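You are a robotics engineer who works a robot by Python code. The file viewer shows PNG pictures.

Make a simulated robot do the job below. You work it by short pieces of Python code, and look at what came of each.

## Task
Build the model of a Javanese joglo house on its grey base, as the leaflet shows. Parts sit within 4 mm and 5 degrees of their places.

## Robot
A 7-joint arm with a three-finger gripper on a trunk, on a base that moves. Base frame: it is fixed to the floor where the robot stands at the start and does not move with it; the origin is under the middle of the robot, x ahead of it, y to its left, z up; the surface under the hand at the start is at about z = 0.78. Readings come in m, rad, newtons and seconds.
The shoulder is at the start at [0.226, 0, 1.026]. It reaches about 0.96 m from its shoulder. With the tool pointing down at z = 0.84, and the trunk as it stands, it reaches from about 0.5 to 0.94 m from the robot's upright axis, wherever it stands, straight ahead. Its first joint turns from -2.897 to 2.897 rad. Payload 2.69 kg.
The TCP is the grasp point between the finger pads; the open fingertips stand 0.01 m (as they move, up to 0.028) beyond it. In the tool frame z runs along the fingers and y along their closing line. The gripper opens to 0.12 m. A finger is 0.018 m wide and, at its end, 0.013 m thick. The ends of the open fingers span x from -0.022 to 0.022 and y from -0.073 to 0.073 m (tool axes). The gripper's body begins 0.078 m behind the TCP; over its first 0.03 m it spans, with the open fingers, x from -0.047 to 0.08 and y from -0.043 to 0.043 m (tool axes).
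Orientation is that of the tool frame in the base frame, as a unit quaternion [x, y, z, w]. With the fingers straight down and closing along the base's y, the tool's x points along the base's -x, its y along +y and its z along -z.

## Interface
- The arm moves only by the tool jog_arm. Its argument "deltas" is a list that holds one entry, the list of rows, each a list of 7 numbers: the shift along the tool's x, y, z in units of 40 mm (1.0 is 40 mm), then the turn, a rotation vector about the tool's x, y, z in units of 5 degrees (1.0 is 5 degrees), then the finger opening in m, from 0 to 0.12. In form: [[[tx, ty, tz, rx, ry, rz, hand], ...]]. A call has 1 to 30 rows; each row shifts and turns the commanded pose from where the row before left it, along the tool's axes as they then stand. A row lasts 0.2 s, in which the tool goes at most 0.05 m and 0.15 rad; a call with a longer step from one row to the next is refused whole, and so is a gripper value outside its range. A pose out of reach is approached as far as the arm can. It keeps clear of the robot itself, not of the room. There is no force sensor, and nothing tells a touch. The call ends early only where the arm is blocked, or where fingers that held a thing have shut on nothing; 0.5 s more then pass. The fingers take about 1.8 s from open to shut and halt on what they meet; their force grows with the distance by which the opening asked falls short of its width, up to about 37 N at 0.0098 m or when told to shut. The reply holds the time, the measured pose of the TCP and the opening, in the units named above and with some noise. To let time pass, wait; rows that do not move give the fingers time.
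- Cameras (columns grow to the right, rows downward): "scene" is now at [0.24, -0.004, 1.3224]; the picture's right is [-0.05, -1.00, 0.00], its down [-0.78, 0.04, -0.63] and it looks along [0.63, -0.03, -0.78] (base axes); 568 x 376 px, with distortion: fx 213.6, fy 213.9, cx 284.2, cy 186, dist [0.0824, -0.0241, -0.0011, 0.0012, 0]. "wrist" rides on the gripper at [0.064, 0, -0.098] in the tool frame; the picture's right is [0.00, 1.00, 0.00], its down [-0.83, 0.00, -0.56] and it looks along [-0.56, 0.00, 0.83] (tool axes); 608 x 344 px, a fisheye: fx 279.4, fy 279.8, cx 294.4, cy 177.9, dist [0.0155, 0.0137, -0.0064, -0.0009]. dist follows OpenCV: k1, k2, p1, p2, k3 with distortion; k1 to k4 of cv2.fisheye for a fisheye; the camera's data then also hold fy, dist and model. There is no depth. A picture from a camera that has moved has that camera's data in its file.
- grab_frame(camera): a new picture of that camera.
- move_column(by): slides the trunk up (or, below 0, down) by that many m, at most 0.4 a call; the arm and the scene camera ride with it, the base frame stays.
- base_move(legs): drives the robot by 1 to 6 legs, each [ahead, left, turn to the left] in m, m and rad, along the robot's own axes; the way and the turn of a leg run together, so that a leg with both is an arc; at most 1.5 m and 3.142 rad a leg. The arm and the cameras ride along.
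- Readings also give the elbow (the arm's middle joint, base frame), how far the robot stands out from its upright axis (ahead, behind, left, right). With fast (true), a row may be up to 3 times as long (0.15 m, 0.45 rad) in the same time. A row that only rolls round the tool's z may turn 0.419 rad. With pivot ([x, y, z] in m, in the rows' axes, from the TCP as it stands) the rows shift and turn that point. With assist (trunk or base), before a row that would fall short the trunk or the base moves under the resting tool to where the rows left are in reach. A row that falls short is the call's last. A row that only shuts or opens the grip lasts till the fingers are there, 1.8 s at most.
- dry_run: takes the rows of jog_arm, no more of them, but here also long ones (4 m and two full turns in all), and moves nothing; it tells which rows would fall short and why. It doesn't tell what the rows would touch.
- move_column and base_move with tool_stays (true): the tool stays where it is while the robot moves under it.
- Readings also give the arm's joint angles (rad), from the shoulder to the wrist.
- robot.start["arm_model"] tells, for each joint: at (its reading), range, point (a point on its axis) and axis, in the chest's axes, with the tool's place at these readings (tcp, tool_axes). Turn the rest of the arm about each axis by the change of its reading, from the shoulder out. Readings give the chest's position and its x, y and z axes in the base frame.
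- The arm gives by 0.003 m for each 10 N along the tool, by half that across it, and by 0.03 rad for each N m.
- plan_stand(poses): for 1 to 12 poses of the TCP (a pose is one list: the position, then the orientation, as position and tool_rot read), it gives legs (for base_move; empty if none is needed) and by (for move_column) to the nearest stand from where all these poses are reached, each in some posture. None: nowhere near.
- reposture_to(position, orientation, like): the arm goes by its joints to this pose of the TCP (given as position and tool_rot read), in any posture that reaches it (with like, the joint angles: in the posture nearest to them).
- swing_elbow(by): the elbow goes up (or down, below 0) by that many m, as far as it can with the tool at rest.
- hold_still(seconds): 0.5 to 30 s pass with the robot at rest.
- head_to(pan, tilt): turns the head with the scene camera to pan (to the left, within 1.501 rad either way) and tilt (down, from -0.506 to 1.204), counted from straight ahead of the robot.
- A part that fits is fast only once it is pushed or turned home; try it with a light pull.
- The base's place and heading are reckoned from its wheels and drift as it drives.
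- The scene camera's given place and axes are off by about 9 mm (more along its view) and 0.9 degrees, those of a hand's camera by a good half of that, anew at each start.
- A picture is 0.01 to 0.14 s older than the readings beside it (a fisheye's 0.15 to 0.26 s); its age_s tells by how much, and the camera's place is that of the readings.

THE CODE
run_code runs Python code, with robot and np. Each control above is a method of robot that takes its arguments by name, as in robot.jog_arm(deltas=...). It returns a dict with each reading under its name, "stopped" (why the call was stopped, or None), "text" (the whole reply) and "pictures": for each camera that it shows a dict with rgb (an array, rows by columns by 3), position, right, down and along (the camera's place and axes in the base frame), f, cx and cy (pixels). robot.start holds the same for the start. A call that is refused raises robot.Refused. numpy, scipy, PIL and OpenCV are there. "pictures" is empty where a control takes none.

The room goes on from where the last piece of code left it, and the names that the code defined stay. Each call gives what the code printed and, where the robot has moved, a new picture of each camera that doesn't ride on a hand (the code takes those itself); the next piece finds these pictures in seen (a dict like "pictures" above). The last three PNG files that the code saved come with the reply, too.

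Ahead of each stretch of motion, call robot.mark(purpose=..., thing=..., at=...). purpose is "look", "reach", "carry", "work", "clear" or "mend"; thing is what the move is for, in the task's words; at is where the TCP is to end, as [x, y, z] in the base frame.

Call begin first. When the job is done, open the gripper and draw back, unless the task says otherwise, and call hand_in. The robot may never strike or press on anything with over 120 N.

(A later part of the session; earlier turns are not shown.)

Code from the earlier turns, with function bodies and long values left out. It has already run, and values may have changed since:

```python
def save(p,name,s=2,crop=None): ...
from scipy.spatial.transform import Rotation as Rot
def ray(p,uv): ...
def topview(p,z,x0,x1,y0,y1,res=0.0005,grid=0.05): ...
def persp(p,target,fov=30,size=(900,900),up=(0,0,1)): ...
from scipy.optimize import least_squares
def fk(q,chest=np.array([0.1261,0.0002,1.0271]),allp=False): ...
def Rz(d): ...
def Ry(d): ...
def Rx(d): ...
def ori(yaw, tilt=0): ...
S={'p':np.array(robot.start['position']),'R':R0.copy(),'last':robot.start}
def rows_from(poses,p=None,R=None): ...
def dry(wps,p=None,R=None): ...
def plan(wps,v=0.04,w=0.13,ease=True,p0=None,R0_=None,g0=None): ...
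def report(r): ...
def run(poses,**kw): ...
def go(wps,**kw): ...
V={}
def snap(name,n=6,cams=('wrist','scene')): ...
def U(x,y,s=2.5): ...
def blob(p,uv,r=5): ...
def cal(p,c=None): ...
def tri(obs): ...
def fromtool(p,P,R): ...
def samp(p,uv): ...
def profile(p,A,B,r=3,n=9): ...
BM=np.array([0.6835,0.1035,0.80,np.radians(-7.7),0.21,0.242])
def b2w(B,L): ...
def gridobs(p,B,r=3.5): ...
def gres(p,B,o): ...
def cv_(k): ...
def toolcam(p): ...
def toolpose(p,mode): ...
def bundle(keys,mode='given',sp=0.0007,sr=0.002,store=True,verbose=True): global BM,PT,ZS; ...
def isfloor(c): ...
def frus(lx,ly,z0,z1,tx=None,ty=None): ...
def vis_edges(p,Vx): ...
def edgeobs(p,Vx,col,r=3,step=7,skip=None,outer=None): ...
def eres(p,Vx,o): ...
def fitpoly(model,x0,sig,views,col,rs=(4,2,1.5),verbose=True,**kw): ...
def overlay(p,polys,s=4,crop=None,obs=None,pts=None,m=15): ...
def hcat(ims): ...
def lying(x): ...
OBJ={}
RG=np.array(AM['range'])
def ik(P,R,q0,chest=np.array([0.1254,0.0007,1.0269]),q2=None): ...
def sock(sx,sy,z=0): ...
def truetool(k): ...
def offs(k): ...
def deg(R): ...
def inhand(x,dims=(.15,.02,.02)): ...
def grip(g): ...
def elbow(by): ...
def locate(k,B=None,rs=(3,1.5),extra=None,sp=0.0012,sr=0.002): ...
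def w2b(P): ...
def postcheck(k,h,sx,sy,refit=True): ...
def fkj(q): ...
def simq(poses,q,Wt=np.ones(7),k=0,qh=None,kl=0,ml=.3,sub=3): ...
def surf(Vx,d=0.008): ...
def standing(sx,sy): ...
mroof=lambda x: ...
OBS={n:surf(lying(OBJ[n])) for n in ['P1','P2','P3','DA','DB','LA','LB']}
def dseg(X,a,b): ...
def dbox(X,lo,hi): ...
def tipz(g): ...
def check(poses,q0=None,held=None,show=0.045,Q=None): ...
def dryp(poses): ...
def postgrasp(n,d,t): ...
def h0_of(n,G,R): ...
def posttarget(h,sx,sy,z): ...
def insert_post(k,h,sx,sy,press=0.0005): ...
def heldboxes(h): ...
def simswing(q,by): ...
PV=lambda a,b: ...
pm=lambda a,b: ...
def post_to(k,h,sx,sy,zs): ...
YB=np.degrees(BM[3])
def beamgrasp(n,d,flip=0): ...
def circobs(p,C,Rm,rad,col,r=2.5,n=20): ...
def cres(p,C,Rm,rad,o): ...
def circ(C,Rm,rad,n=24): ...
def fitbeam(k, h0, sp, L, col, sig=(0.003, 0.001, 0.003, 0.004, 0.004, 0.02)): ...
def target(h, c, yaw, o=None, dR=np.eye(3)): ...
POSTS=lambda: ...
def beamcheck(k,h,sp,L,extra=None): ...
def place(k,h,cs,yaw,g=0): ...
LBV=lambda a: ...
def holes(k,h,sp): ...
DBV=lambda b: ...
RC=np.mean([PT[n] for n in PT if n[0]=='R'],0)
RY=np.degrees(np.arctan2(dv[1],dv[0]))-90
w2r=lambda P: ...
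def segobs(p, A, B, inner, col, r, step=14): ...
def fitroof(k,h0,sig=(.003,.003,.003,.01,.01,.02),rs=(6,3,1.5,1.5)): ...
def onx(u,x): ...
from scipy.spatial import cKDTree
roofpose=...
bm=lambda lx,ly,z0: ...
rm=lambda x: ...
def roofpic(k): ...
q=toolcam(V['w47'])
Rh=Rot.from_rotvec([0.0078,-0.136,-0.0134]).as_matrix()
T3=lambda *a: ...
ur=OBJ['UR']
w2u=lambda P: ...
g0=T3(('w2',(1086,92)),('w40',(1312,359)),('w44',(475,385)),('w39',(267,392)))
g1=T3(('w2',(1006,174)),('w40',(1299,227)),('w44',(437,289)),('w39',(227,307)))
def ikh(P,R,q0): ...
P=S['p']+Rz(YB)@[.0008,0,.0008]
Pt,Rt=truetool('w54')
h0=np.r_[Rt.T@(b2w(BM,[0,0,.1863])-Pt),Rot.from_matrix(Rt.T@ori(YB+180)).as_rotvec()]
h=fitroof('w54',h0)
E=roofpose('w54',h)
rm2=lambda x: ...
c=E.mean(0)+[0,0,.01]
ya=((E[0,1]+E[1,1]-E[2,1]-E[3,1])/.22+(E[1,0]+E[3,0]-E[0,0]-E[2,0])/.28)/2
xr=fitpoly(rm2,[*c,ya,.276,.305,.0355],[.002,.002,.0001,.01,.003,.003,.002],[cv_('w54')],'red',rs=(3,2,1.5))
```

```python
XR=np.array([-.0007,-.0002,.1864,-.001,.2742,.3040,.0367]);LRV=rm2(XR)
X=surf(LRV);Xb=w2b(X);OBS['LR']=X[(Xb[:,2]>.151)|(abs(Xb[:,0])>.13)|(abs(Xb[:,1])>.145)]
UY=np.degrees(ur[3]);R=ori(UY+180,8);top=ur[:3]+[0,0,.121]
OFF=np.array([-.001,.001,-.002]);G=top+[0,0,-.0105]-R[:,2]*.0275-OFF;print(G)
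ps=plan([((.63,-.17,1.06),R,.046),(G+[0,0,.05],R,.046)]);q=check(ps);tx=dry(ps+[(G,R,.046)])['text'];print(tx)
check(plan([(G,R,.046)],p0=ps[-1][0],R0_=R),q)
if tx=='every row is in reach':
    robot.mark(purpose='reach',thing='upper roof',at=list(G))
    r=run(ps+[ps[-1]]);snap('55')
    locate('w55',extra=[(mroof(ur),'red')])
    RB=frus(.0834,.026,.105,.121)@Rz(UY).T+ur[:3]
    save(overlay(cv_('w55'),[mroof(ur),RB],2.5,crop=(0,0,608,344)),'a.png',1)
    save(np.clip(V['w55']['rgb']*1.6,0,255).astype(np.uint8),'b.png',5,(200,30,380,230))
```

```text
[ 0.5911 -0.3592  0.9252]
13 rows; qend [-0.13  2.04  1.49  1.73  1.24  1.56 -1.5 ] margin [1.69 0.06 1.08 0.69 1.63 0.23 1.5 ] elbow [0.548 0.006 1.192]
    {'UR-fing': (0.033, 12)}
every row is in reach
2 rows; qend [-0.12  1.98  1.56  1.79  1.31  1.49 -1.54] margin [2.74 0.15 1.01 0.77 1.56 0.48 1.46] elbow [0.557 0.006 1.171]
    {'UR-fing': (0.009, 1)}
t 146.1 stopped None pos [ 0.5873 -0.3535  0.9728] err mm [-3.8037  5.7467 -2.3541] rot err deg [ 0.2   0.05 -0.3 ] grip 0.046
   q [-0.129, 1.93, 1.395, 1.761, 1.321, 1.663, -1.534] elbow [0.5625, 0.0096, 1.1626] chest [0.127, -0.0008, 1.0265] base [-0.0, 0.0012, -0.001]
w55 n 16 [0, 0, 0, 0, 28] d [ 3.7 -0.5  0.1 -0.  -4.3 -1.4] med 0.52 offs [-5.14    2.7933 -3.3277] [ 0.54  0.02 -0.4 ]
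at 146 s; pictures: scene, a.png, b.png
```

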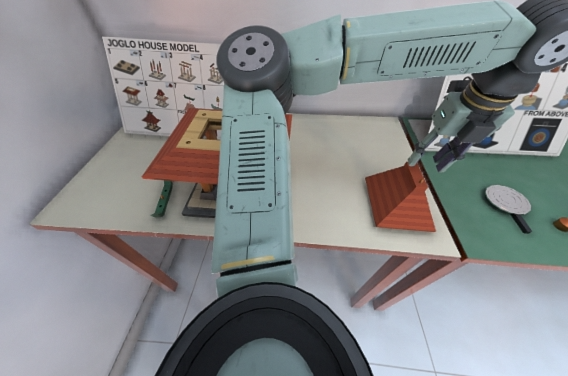

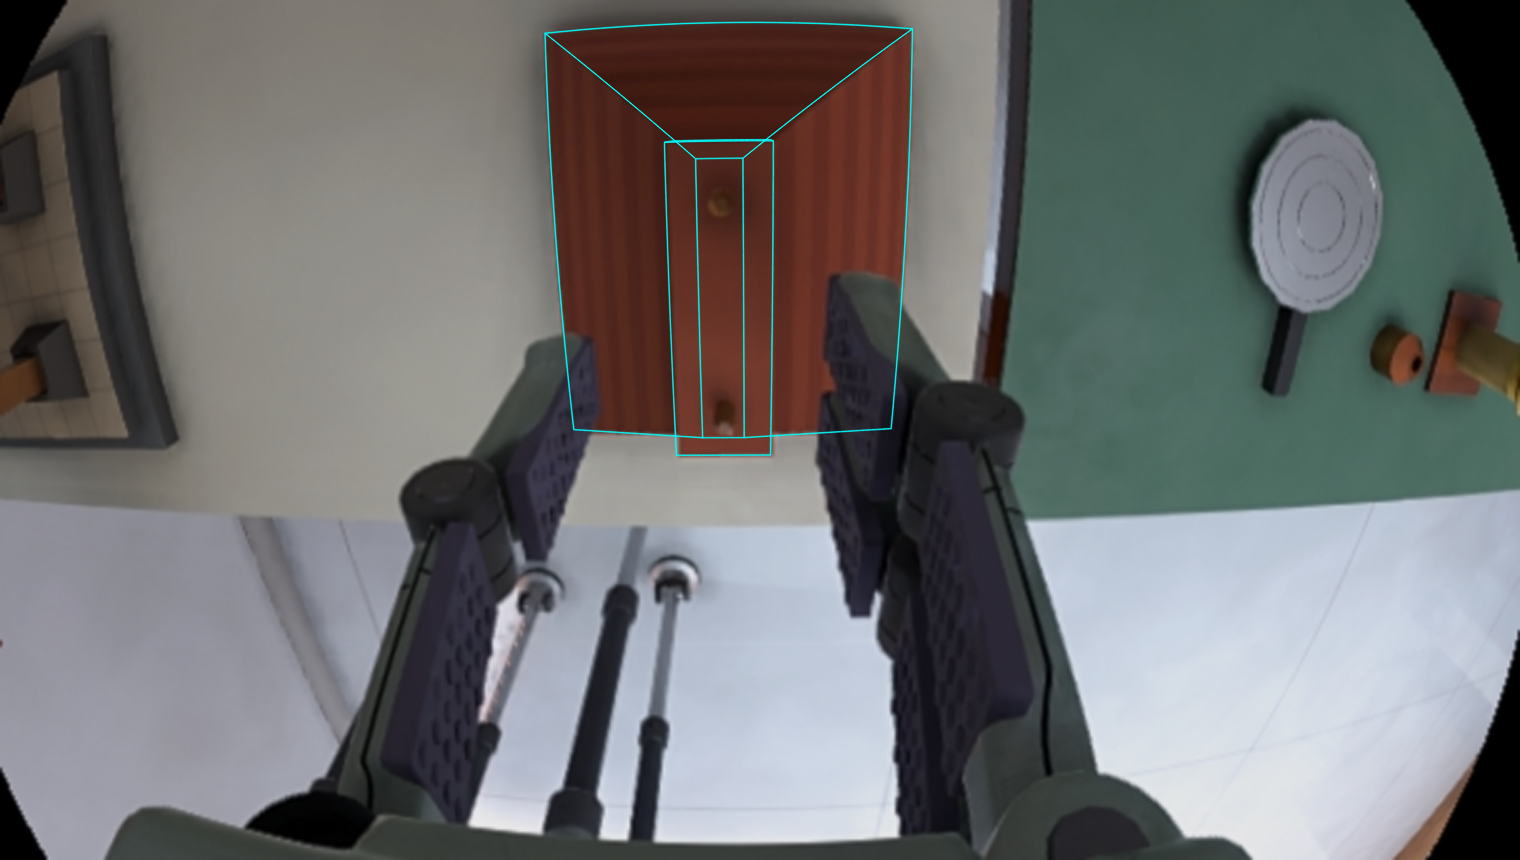

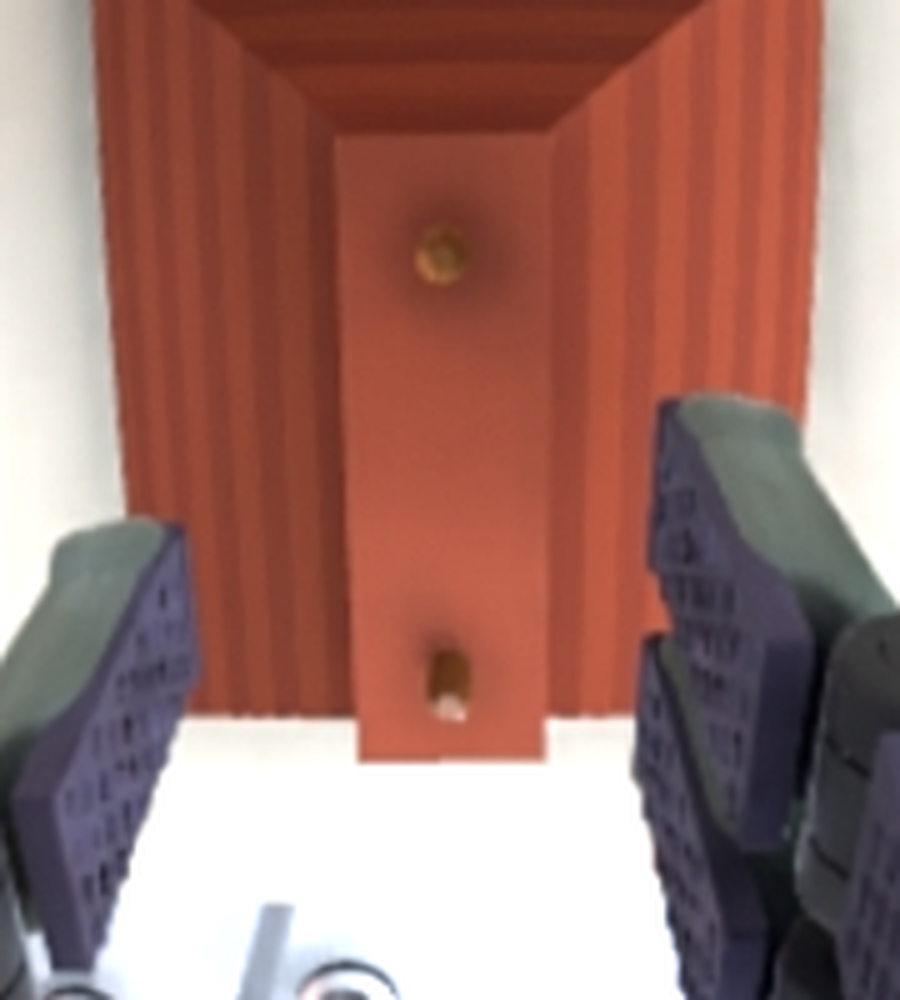

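```python
o,dR=offs('w55');R=dR.T@ori(UY+180,8);Rt=ori(UY+180,8)
G=top+[0,0,-.0100]-Rt[:,2]*.0275-o
del OBS['UR']
r=run(plan([(G+[0,0,.022],R,.046),(G,R,.046,.015)],ease=False)+[(G,R,.046),(G,R,0)])
snap('56',cams=('wrist',))
def fitupper(k,h0,sig=(.003,.001,.003,.005,.005,.01),rs=(6,3,1.5,1.5)):
    # h: centre of the ridge top in the tool frame
    p=toolcam(V[k]);x=np.r_[h0,.0834,.025];x0=x.copy();sg=np.r_[sig,.0004,.0004]
    Rm=lambda x:Rot.from_rotvec(x[3:6]).as_matrix();sq=np.array([(-.5,-.5),(.5,-.5),(.5,.5),(-.5,.5)])
    def segs(x):
        o=[]
        for d,z in [(x[6:8],0),(np.array([.1776,.1488]),.121)]:
            c=np.c_[sq*d,np.zeros(4)]@Rm(x).T
            o+=[(np.array([c[i],c[(i+1)%4]])+x[:3]+Rm(x)[:,2]*z,-.02*(c[i]+c[(i+1)%4])) for i in range(4 if z==0 else 3)]
        return o
    for r in rs:
        O=[segobs(p,*ab,inn,'red',r if j>3 else min(r,3),step=9) for j,(ab,inn) in enumerate(segs(x))]
        f=lambda x:np.r_[np.concatenate([eres(p,ab,o)/.3 for (ab,_),o in zip(segs(x),O)]),np.tile((x-x0)/sg/3,9)]
        s=least_squares(f,x,x_scale=.001,loss='soft_l1',f_scale=1.);x=s.x
    print('upper',x,[len(o) for o in O],(np.median(abs(s.fun[:-72]))*.3).round(2))
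    save(overlay(p,[],3.5,crop=(130,0,450,250),pts=np.vstack([ab[0]+(ab[1]-ab[0])*np.linspace(0,1,25)[:,None] for ab,_ in segs(x)])),'h.png',1)
    return x[:6]
h0=np.r_[Rt.T@(top-G-o),0,-np.radians(8),0];print(h0)
h=fitupper('w56',h0)
```

```text
t 148.1 stopped None pos [ 0.5927 -0.3574  0.9241] err mm [-2.5438  3.64   -2.8818] rot err deg [ 0.14  0.24 -0.17] grip 0.0261
   q [-0.131, 1.874, 1.47, 1.803, 1.391, 1.588, -1.562] elbow [0.5682, 0.0083, 1.1376] chest [0.1271, -0.0009, 1.0265] base [-0.0, 0.0012, -0.001]
[ 0.0014  0.      0.0176  0.     -0.1396  0.    ]
upper [ 0.0017  0.0002  0.0155  0.012  -0.1471  0.0011  0.0828  0.0256] [17, 6, 16, 5, 17, 19, 15] 0.08
at 148 s; pictures: scene, h.png
```

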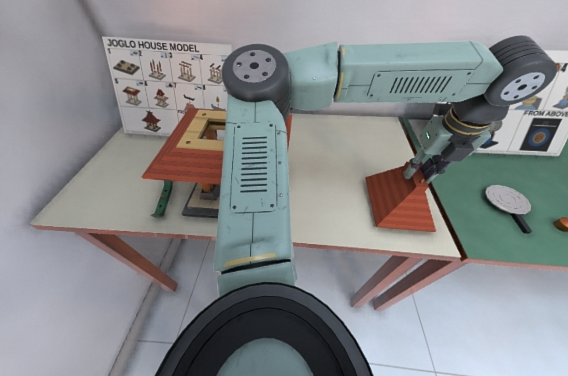

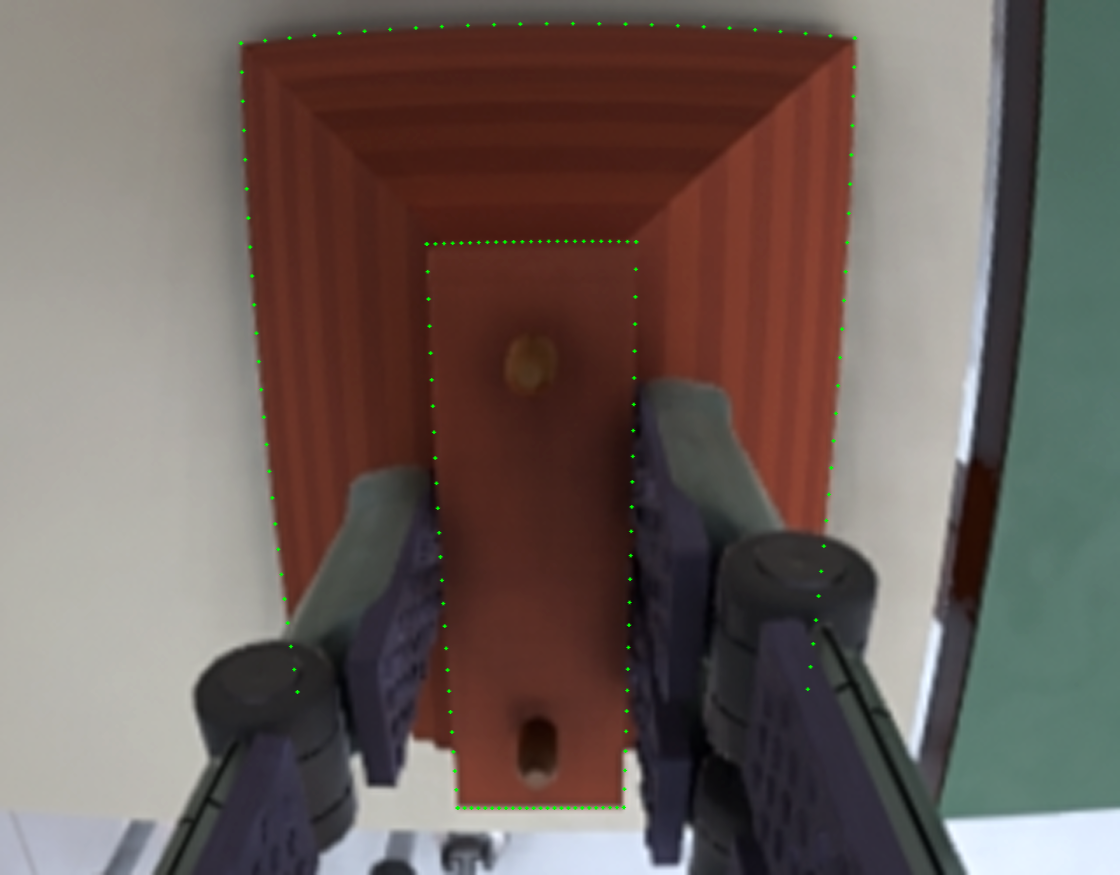

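```python
OFF=np.array([-.001,.0005,-.002])
def upath(h):
    T,Rb=target(h,[XR[0],XR[1],.3204],90);tl=Rot.from_rotvec(h[3:]).as_matrix().T
    return T,plan([((.605,-.33,1.06),ori(158)@tl,0),((.635,-.21,1.145),ori(128)@tl,0),((.667,-.02,1.158),ori(95)@tl,0),(T+[0,0,.012],Rb,0),(T,Rb,0,.012)],v=.034)
T,ps=upath(h);tx=dry(ps)['text'];print(T,tx)
body=surf(frus(.1776,.1488,.121,.129),.01)@Rot.from_rotvec(h[3:]).as_matrix().T+h[:3];tree=cKDTree(OBS['LR'])
if tx=='every row is in reach':
    robot.mark(purpose='carry',thing='upper roof onto the lower roof',at=list(T-[0,0,.013]))
    r=run([(G+[0,0,z],R,0) for z in [.005,.018]]);snap('57',cams=('wrist',));h2=fitupper('w57',h)
    T,ps=upath(h2);check(ps);dm=np.array([tree.query(body@R_.T+P_)[0].min().round(3) for P_,R_,_ in ps]);print(dm);tx=dry(ps)['text'];print(tx)
    if abs(h2[2]-h[2])<.001 and tx=='every row is in reach' and dm[:-2].min()>.012:
        r=run(ps+[ps[-1]]);snap('58');h=fitupper('w58',h2)
        def upperpose(k,h):
            locate(k,extra=[(LRV,'red')],rs=(4,2,1.5));P,R=truetool(k);Rh=R@Rot.from_rotvec(h[3:6]).as_matrix();c=P+R@h[:3]
            E=np.array([w2b(c+Rh@[-b*.055,-a*.04,.129])-[a*.04,b*.055,0]-XR[:3] for a in(1,-1) for b in(1,-1)]);print((E*1000).round(1))
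            save(overlay(cv_(k),[LRV],2.5,crop=(0,0,608,344)),'a.png',1);return E
        E=upperpose('w58',h)
        save(V['s58'],'b.png',6,(120,20,310,200))
```

```text
[0.68   0.1062 1.1432] every row is in reach
t 148.9 stopped None pos [ 0.593  -0.3578  0.944 ] err mm [-2.2438  3.24   -0.9818] rot err deg [ 0.26  0.23 -0.27] grip 0.0261
   q [-0.126, 1.897, 1.443, 1.775, 1.361, 1.614, -1.546] elbow [0.5662, 0.0084, 1.1468] chest [0.127, -0.0009, 1.0265] base [-0.0, 0.0012, -0.001]
upper [ 0.0017  0.0002  0.0155  0.0122 -0.1477  0.0011  0.0829  0.0256] [17, 6, 16, 5, 17, 19, 15] 0.08
20 rows; qend [-1.12  2.08  1.19  1.4   0.93  1.94  1.16] margin [1.74 0.08 1.15 0.82 1.52 0.   1.5 ] elbow [0.388 0.264 1.215]
    {}
[0.273 0.248 0.223 0.2   0.174 0.143 0.112 0.085 0.063 0.049 0.036 0.022 0.021 0.022 0.022 0.021 0.021 0.02  0.014 0.007]
every row is in reach
t 153.3 stopped None pos [0.6811 0.1074 1.1432] err mm [ 1.1218  1.2532 -0.042 ] rot err deg [ 0.05  0.24 -0.32] grip 0.0261
   q [-1.096, 2.03, 1.129, 1.396, 0.986, 1.997, 1.133] elbow [0.3996, 0.2664, 1.2011] chest [0.1271, -0.0008, 1.0263] base [-0.0, 0.0012, -0.001]
upper [ 0.0014  0.0001  0.0163  0.0108 -0.1468  0.0016  0.0834  0.0258] [15, 6, 17, 5, 0, 16, 15] 0.12
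w58 n 0 [0, 0, 0, 0, 32] d [-1.7  1.  -4.3 -0.  -1.3 -1.4] med 0.1 offs [ 0.1084 -0.8904  3.8388] [-0.1   0.16 -0.31]
[[ 1.1 -1.7  9.8]
 [ 0.4 -1.7 10.1]
 [ 1.1 -1.2 10.1]
 [ 0.4 -1.2 10.4]]
at 153 s; pictures: scene, h.png, a.png, b.png
```

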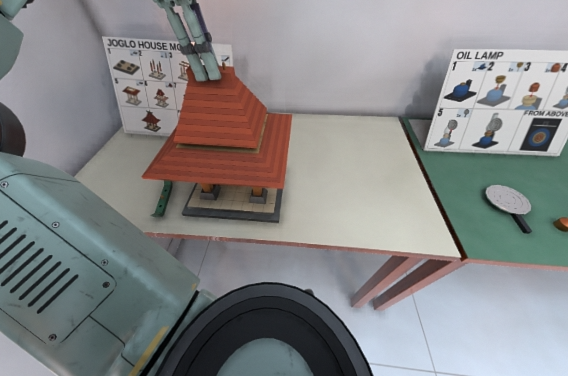

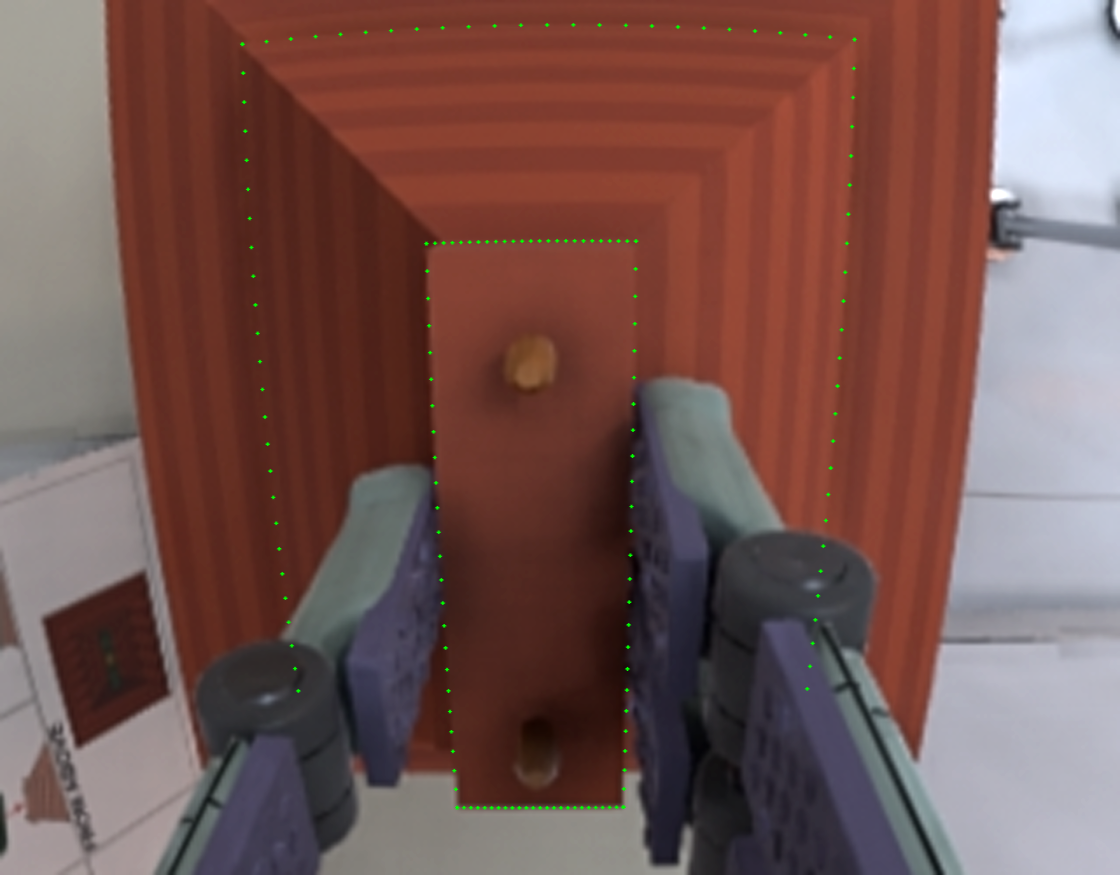

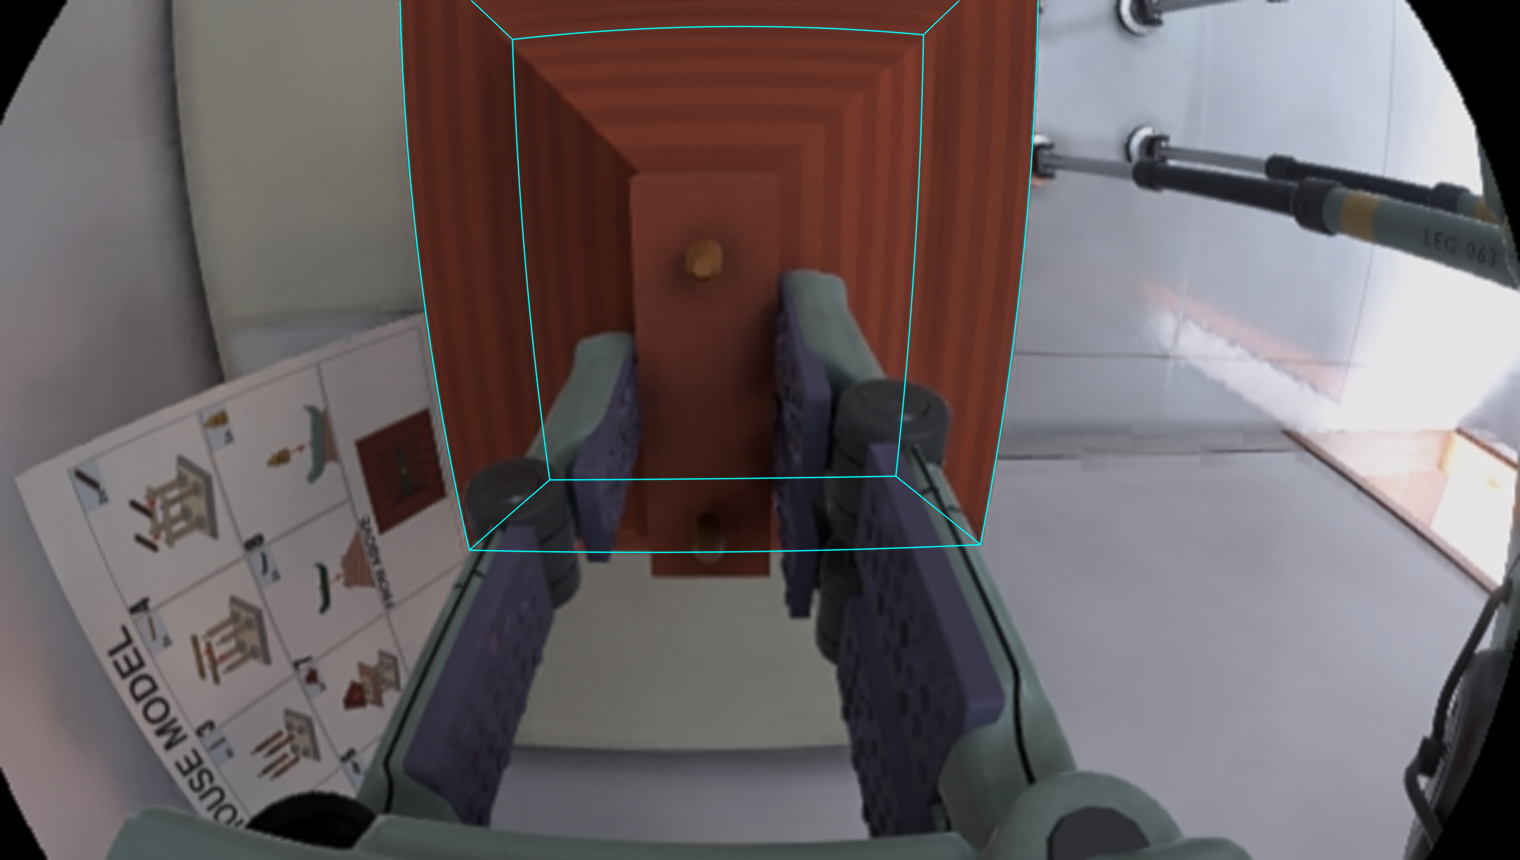

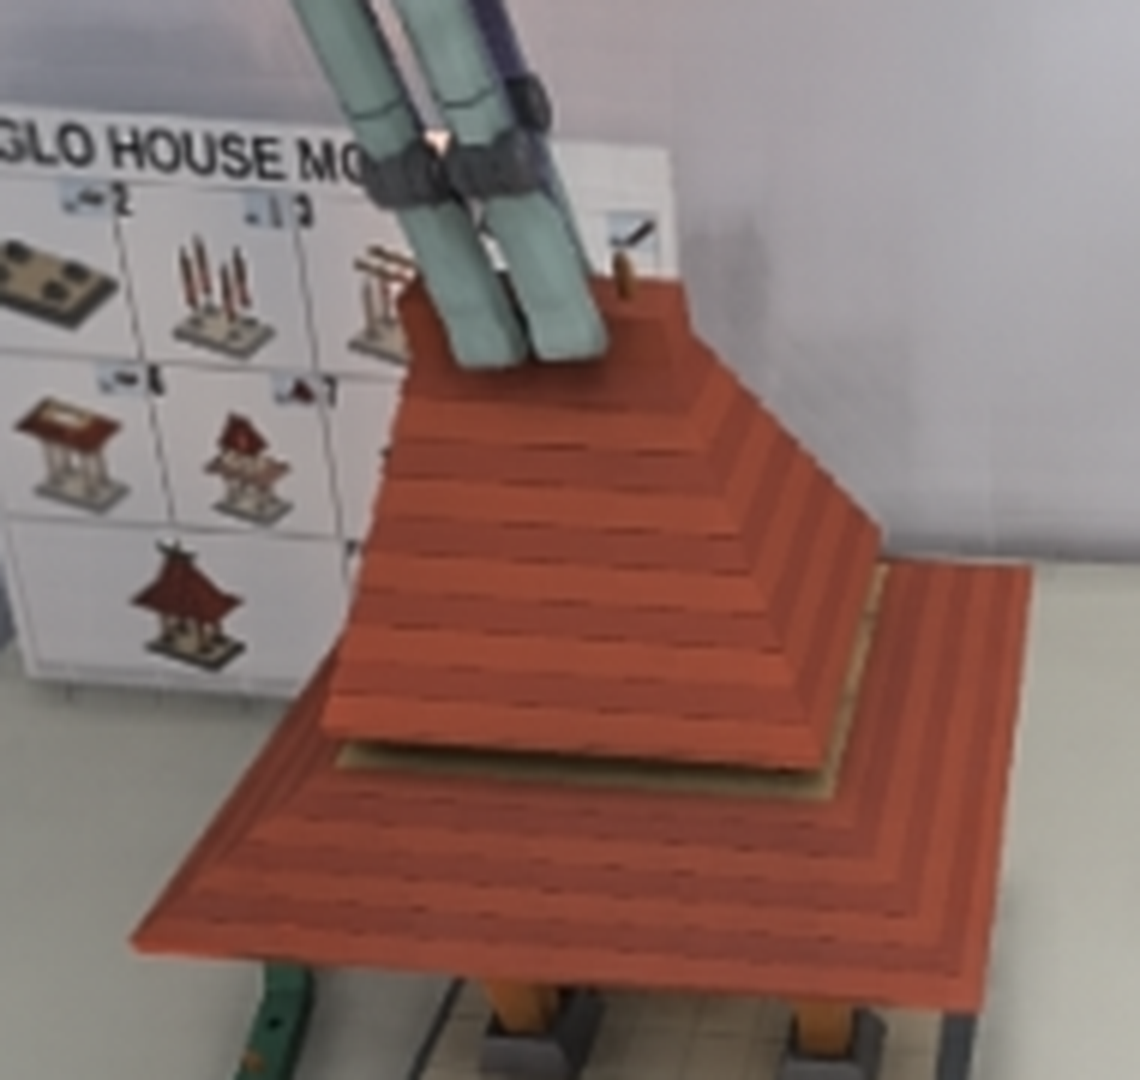

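```python
h=h2;E=upperpose('w58',h)
um=lambda x:b2w(BM,frus(.1776,.1488,.008,.008+.1072,.085,.025)@Rot.from_rotvec(x[3:6]).as_matrix().T+XR[:3]+x[:3])
def scenecheck(k,x0,z0):
    locate(k,sp=.001,sr=.001,rs=(1.5,1),extra=[(LRV,'red')]);p=cv_(k)
    xl=fitpoly(rm2,XR,[.002,.002,.0001,.003,.003,.003,.0003],[p],'red',rs=(1.5,1.5))
    x=fitpoly(um,[x0,0,z0,0,0,-.005],[.0002,.005,.006,.002,.002,.002],[p],'red',rs=(2,2,1.5),skip=lambda c,M,e:e[0]>3,step=4)
    save(overlay(p,[um(x),LRV],7,obs=fitpoly.O[0]),'b.png',1);return x
x=scenecheck('s58',E[:,0].mean(),.007)
print('width check on table');fitpoly(mroof,[*RC[:2],RC[2]-.0367,np.radians(RY),.274,.304,.15,.18,.0367],[.001,.001,.0002,.01,.02,.02,.0003,.0003,.0003],[cv_(k) for k in ['w0','w1']],'red')
```

```text
w58 n 0 [0, 0, 0, 0, 32] d [-1.7  1.  -4.3 -0.  -1.3 -1.4] med 0.1 offs [ 0.1084 -0.8904  3.8388] [-0.1   0.16 -0.31]
[[ 1.2 -1.7 10.6]
 [ 0.6 -1.7 10.9]
 [ 1.2 -1.3 10.8]
 [ 0.6 -1.3 11.1]]
s58 n 10 [0, 0, 0, 0, 20] d [ 0.8  0.2 -0.9 -0.1 -0.3  1.2] med 0.83 offs [-362.2397 -119.0819   68.416 ] [-55.   -46.33  84.36]
fit [-0.0009  0.0005  0.1864 -0.0003  0.2734  0.3028  0.0367] sd [0.0006 0.0002 0.0001 0.0018 0.0011 0.0004 0.0003] [(41, 0.13)]
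fit [ 0.0009 -0.0015  0.0103 -0.0009  0.0003 -0.0039] sd [0.0002 0.0004 0.0003 0.0018 0.002  0.002 ] [(27, 0.06)]
width check on table
fit [ 0.8842 -0.329   0.7805 -0.1789  0.2754  0.303   0.15    0.18    0.0367] sd [0.0002 0.0001 0.0002 0.0007 0.0003 0.0002 0.0003 0.0003 0.0003] [(69, 0.06), (48, 0.11)]
at 153 s; pictures: a.png, b.png
```

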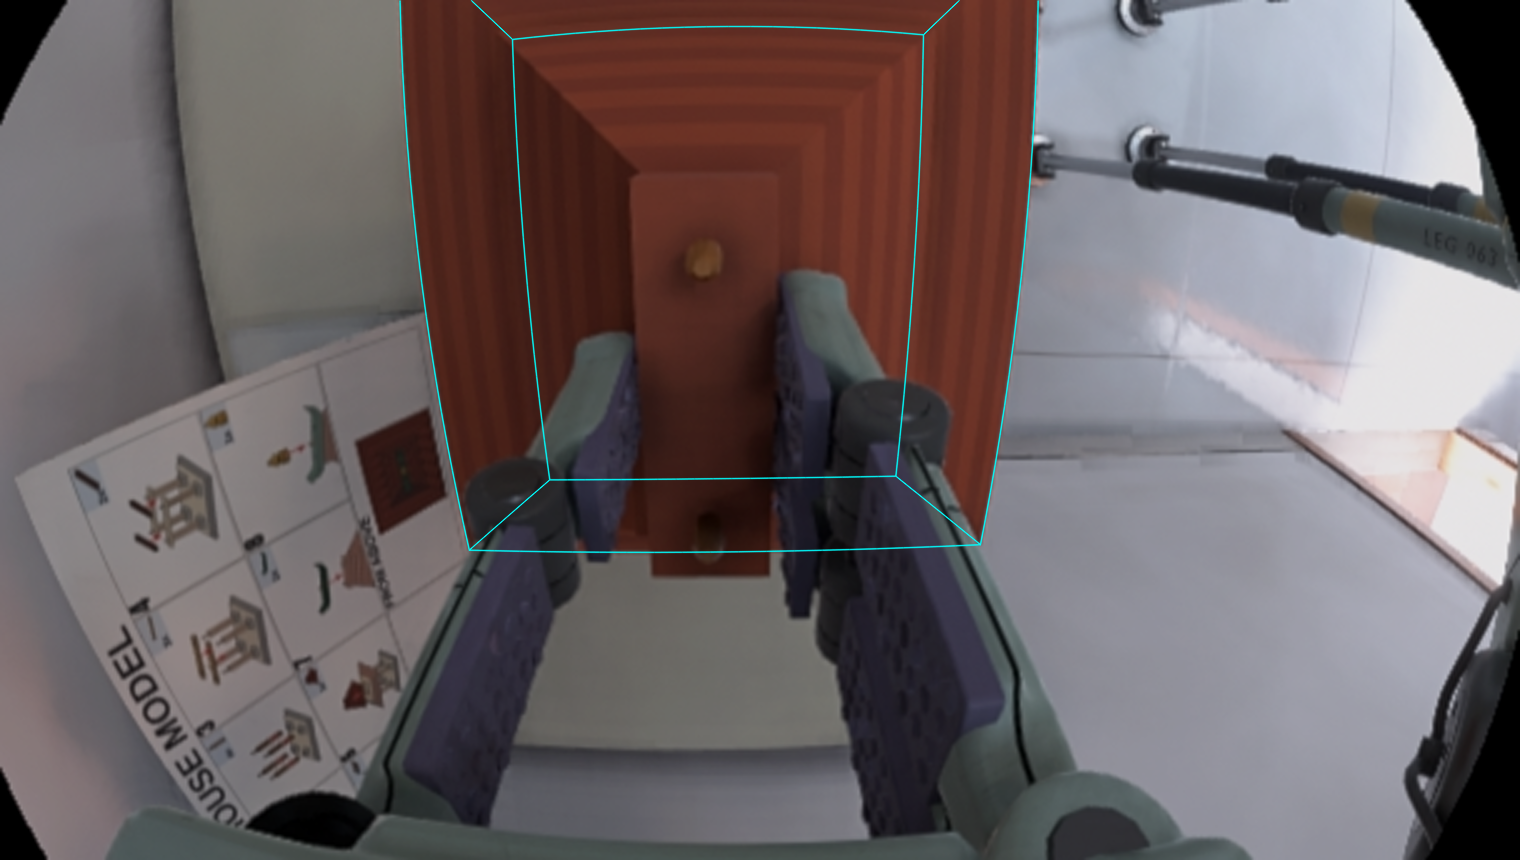

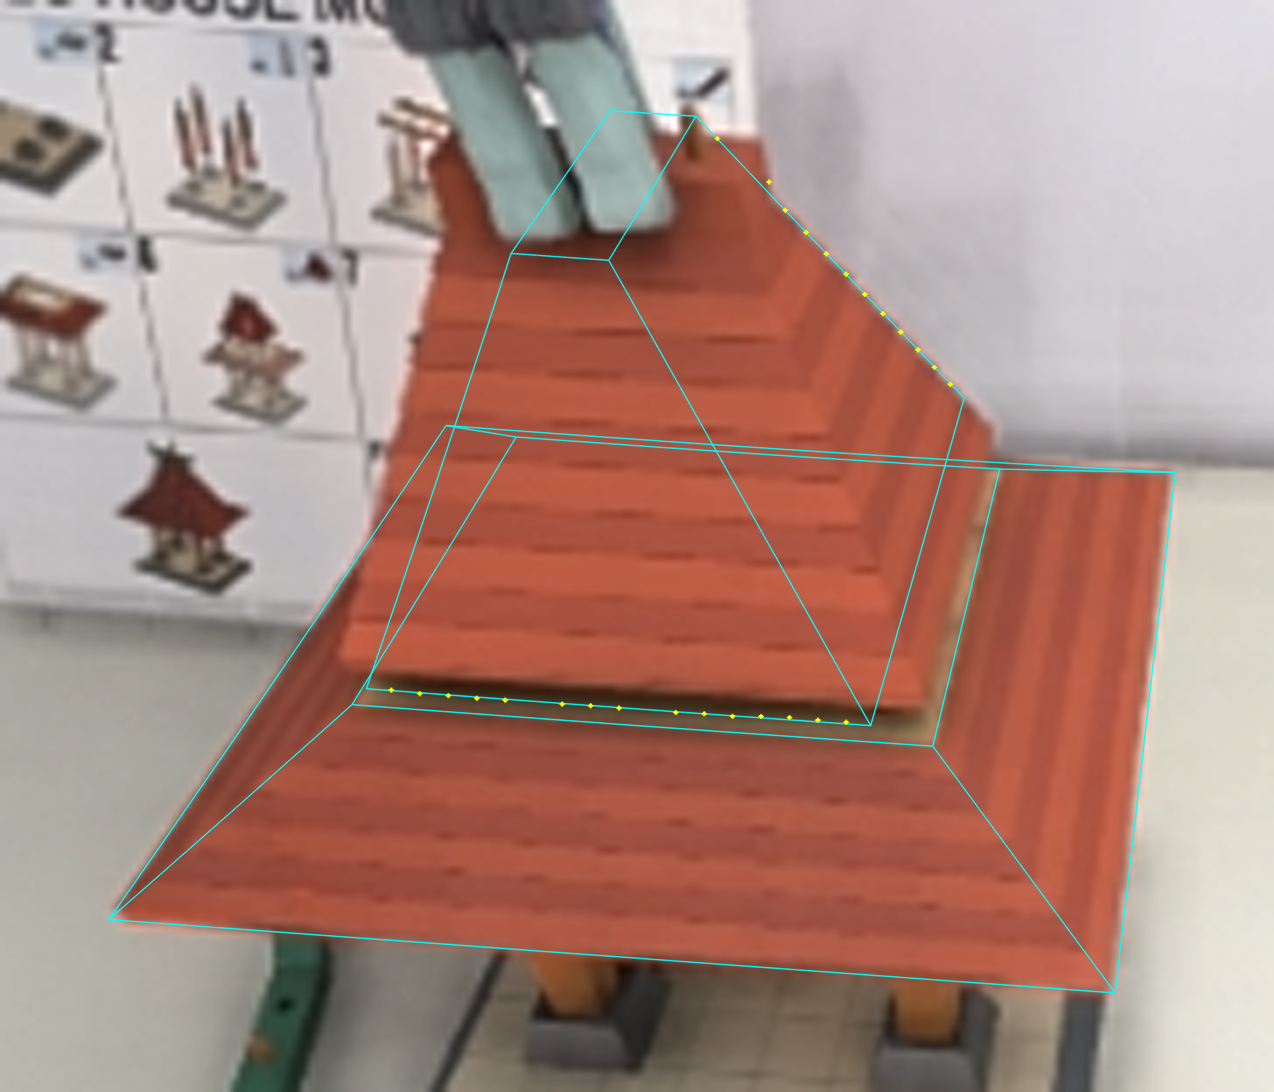

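```python
um=lambda x:b2w(BM,frus(.1488,.1776,.008,.008+.1072,.025,.085)@Rot.from_rotvec(x[3:6]).as_matrix().T+XR[:3]+x[:3])
x=scenecheck('s58',E[:,0].mean(),.009)
```

```text
s58 n 10 [0, 0, 0, 0, 20] d [ 0.8  0.2 -0.9 -0.1 -0.3  1.2] med 0.83 offs [-362.2397 -119.0819   68.416 ] [-55.   -46.33  84.36]
fit [-0.0009  0.0005  0.1864 -0.0003  0.2734  0.3028  0.0367] sd [0.0006 0.0002 0.0001 0.0018 0.0011 0.0004 0.0003] [(41, 0.13)]
fit [ 0.0011 -0.0001  0.005  -0.0015  0.001  -0.0038] sd [0.0002 0.0002 0.0003 0.0018 0.0019 0.0018] [(51, 0.16)]
at 153 s; pictures: b.png
```

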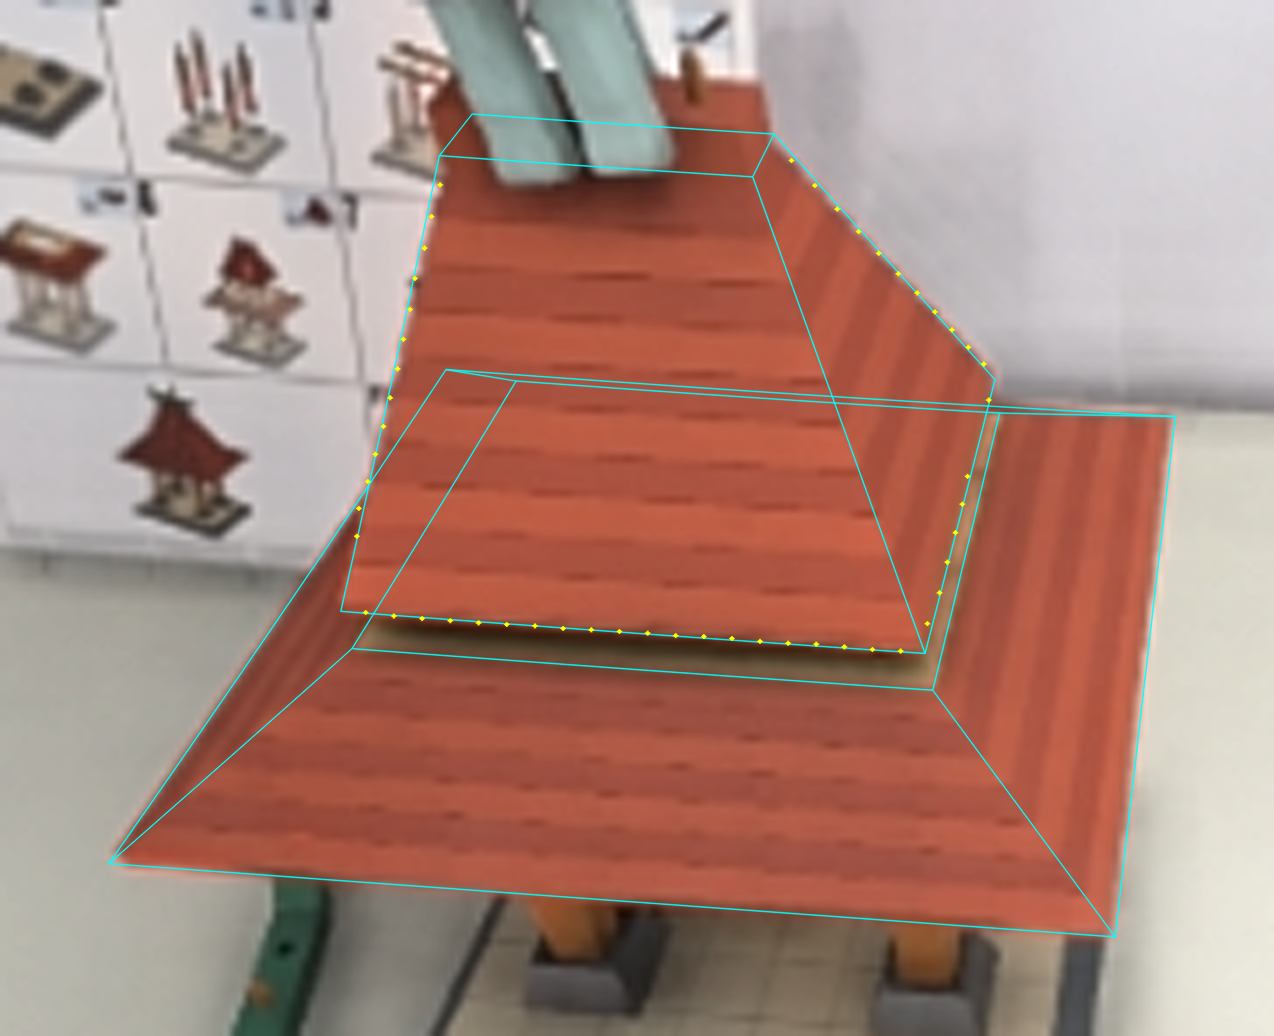

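```python
P=S['p']+Rz(YB)@[-.0008,.0006,0];Rn=Rz(.28)@S['R']
r=run([(P+[0,0,-z],Rn,0) for z in [.002,.005,.008,.010,.010]])
snap('59');h2=fitupper('w59',h,rs=(2,1.5));E=upperpose('w59',h);x=scenecheck('s59',E[:,0].mean(),-.004)
```

```text
t 154.3 stopped None pos [0.6789 0.107  1.134 ] err mm [-0.3672  0.15    0.758 ] rot err deg [-0.03  0.18 -0.43] grip 0.0261
   q [-1.11, 2.012, 1.131, 1.429, 0.99, 1.981, 1.124] elbow [0.3948, 0.2687, 1.1964] chest [0.1271, -0.0009, 1.0263] base [-0.0, 0.0012, -0.001]
upper [ 0.0013  0.0001  0.0165  0.0112 -0.1484  0.0023  0.0835  0.0259] [15, 6, 17, 5, 0, 10, 14] 0.13
w59 n 0 [0, 0, 0, 0, 33] d [-0.7  0.2 -3.9  0.3 -0.2 -1.1] med 0.1 offs [-0.9638 -0.9027  1.7898] [-0.14  0.16 -0.45]
[[-0.8 -1.3 -1.5]
 [-1.1 -1.3 -1.1]
 [-0.8 -1.1 -1.3]
 [-1.1 -1.1 -0.9]]
s59 n 10 [0, 0, 0, 0, 21] d [ 0.8  0.2 -1.   0.  -0.1  1.3] med 0.62 offs [-361.5408 -119.9493   78.4408] [-54.86 -46.44  84.11]
fit [-0.0009  0.0004  0.1864 -0.0008  0.2733  0.3028  0.0367] sd [0.0006 0.0002 0.0001 0.0017 0.001  0.0004 0.0003] [(41, 0.12)]
fit [-0.0009 -0.0012 -0.0051 -0.0002 -0.0006 -0.0055] sd [0.0002 0.0003 0.0004 0.002  0.002  0.002 ] [(20, 0.27)]
at 154 s; pictures: scene, h.png, a.png, b.png
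```

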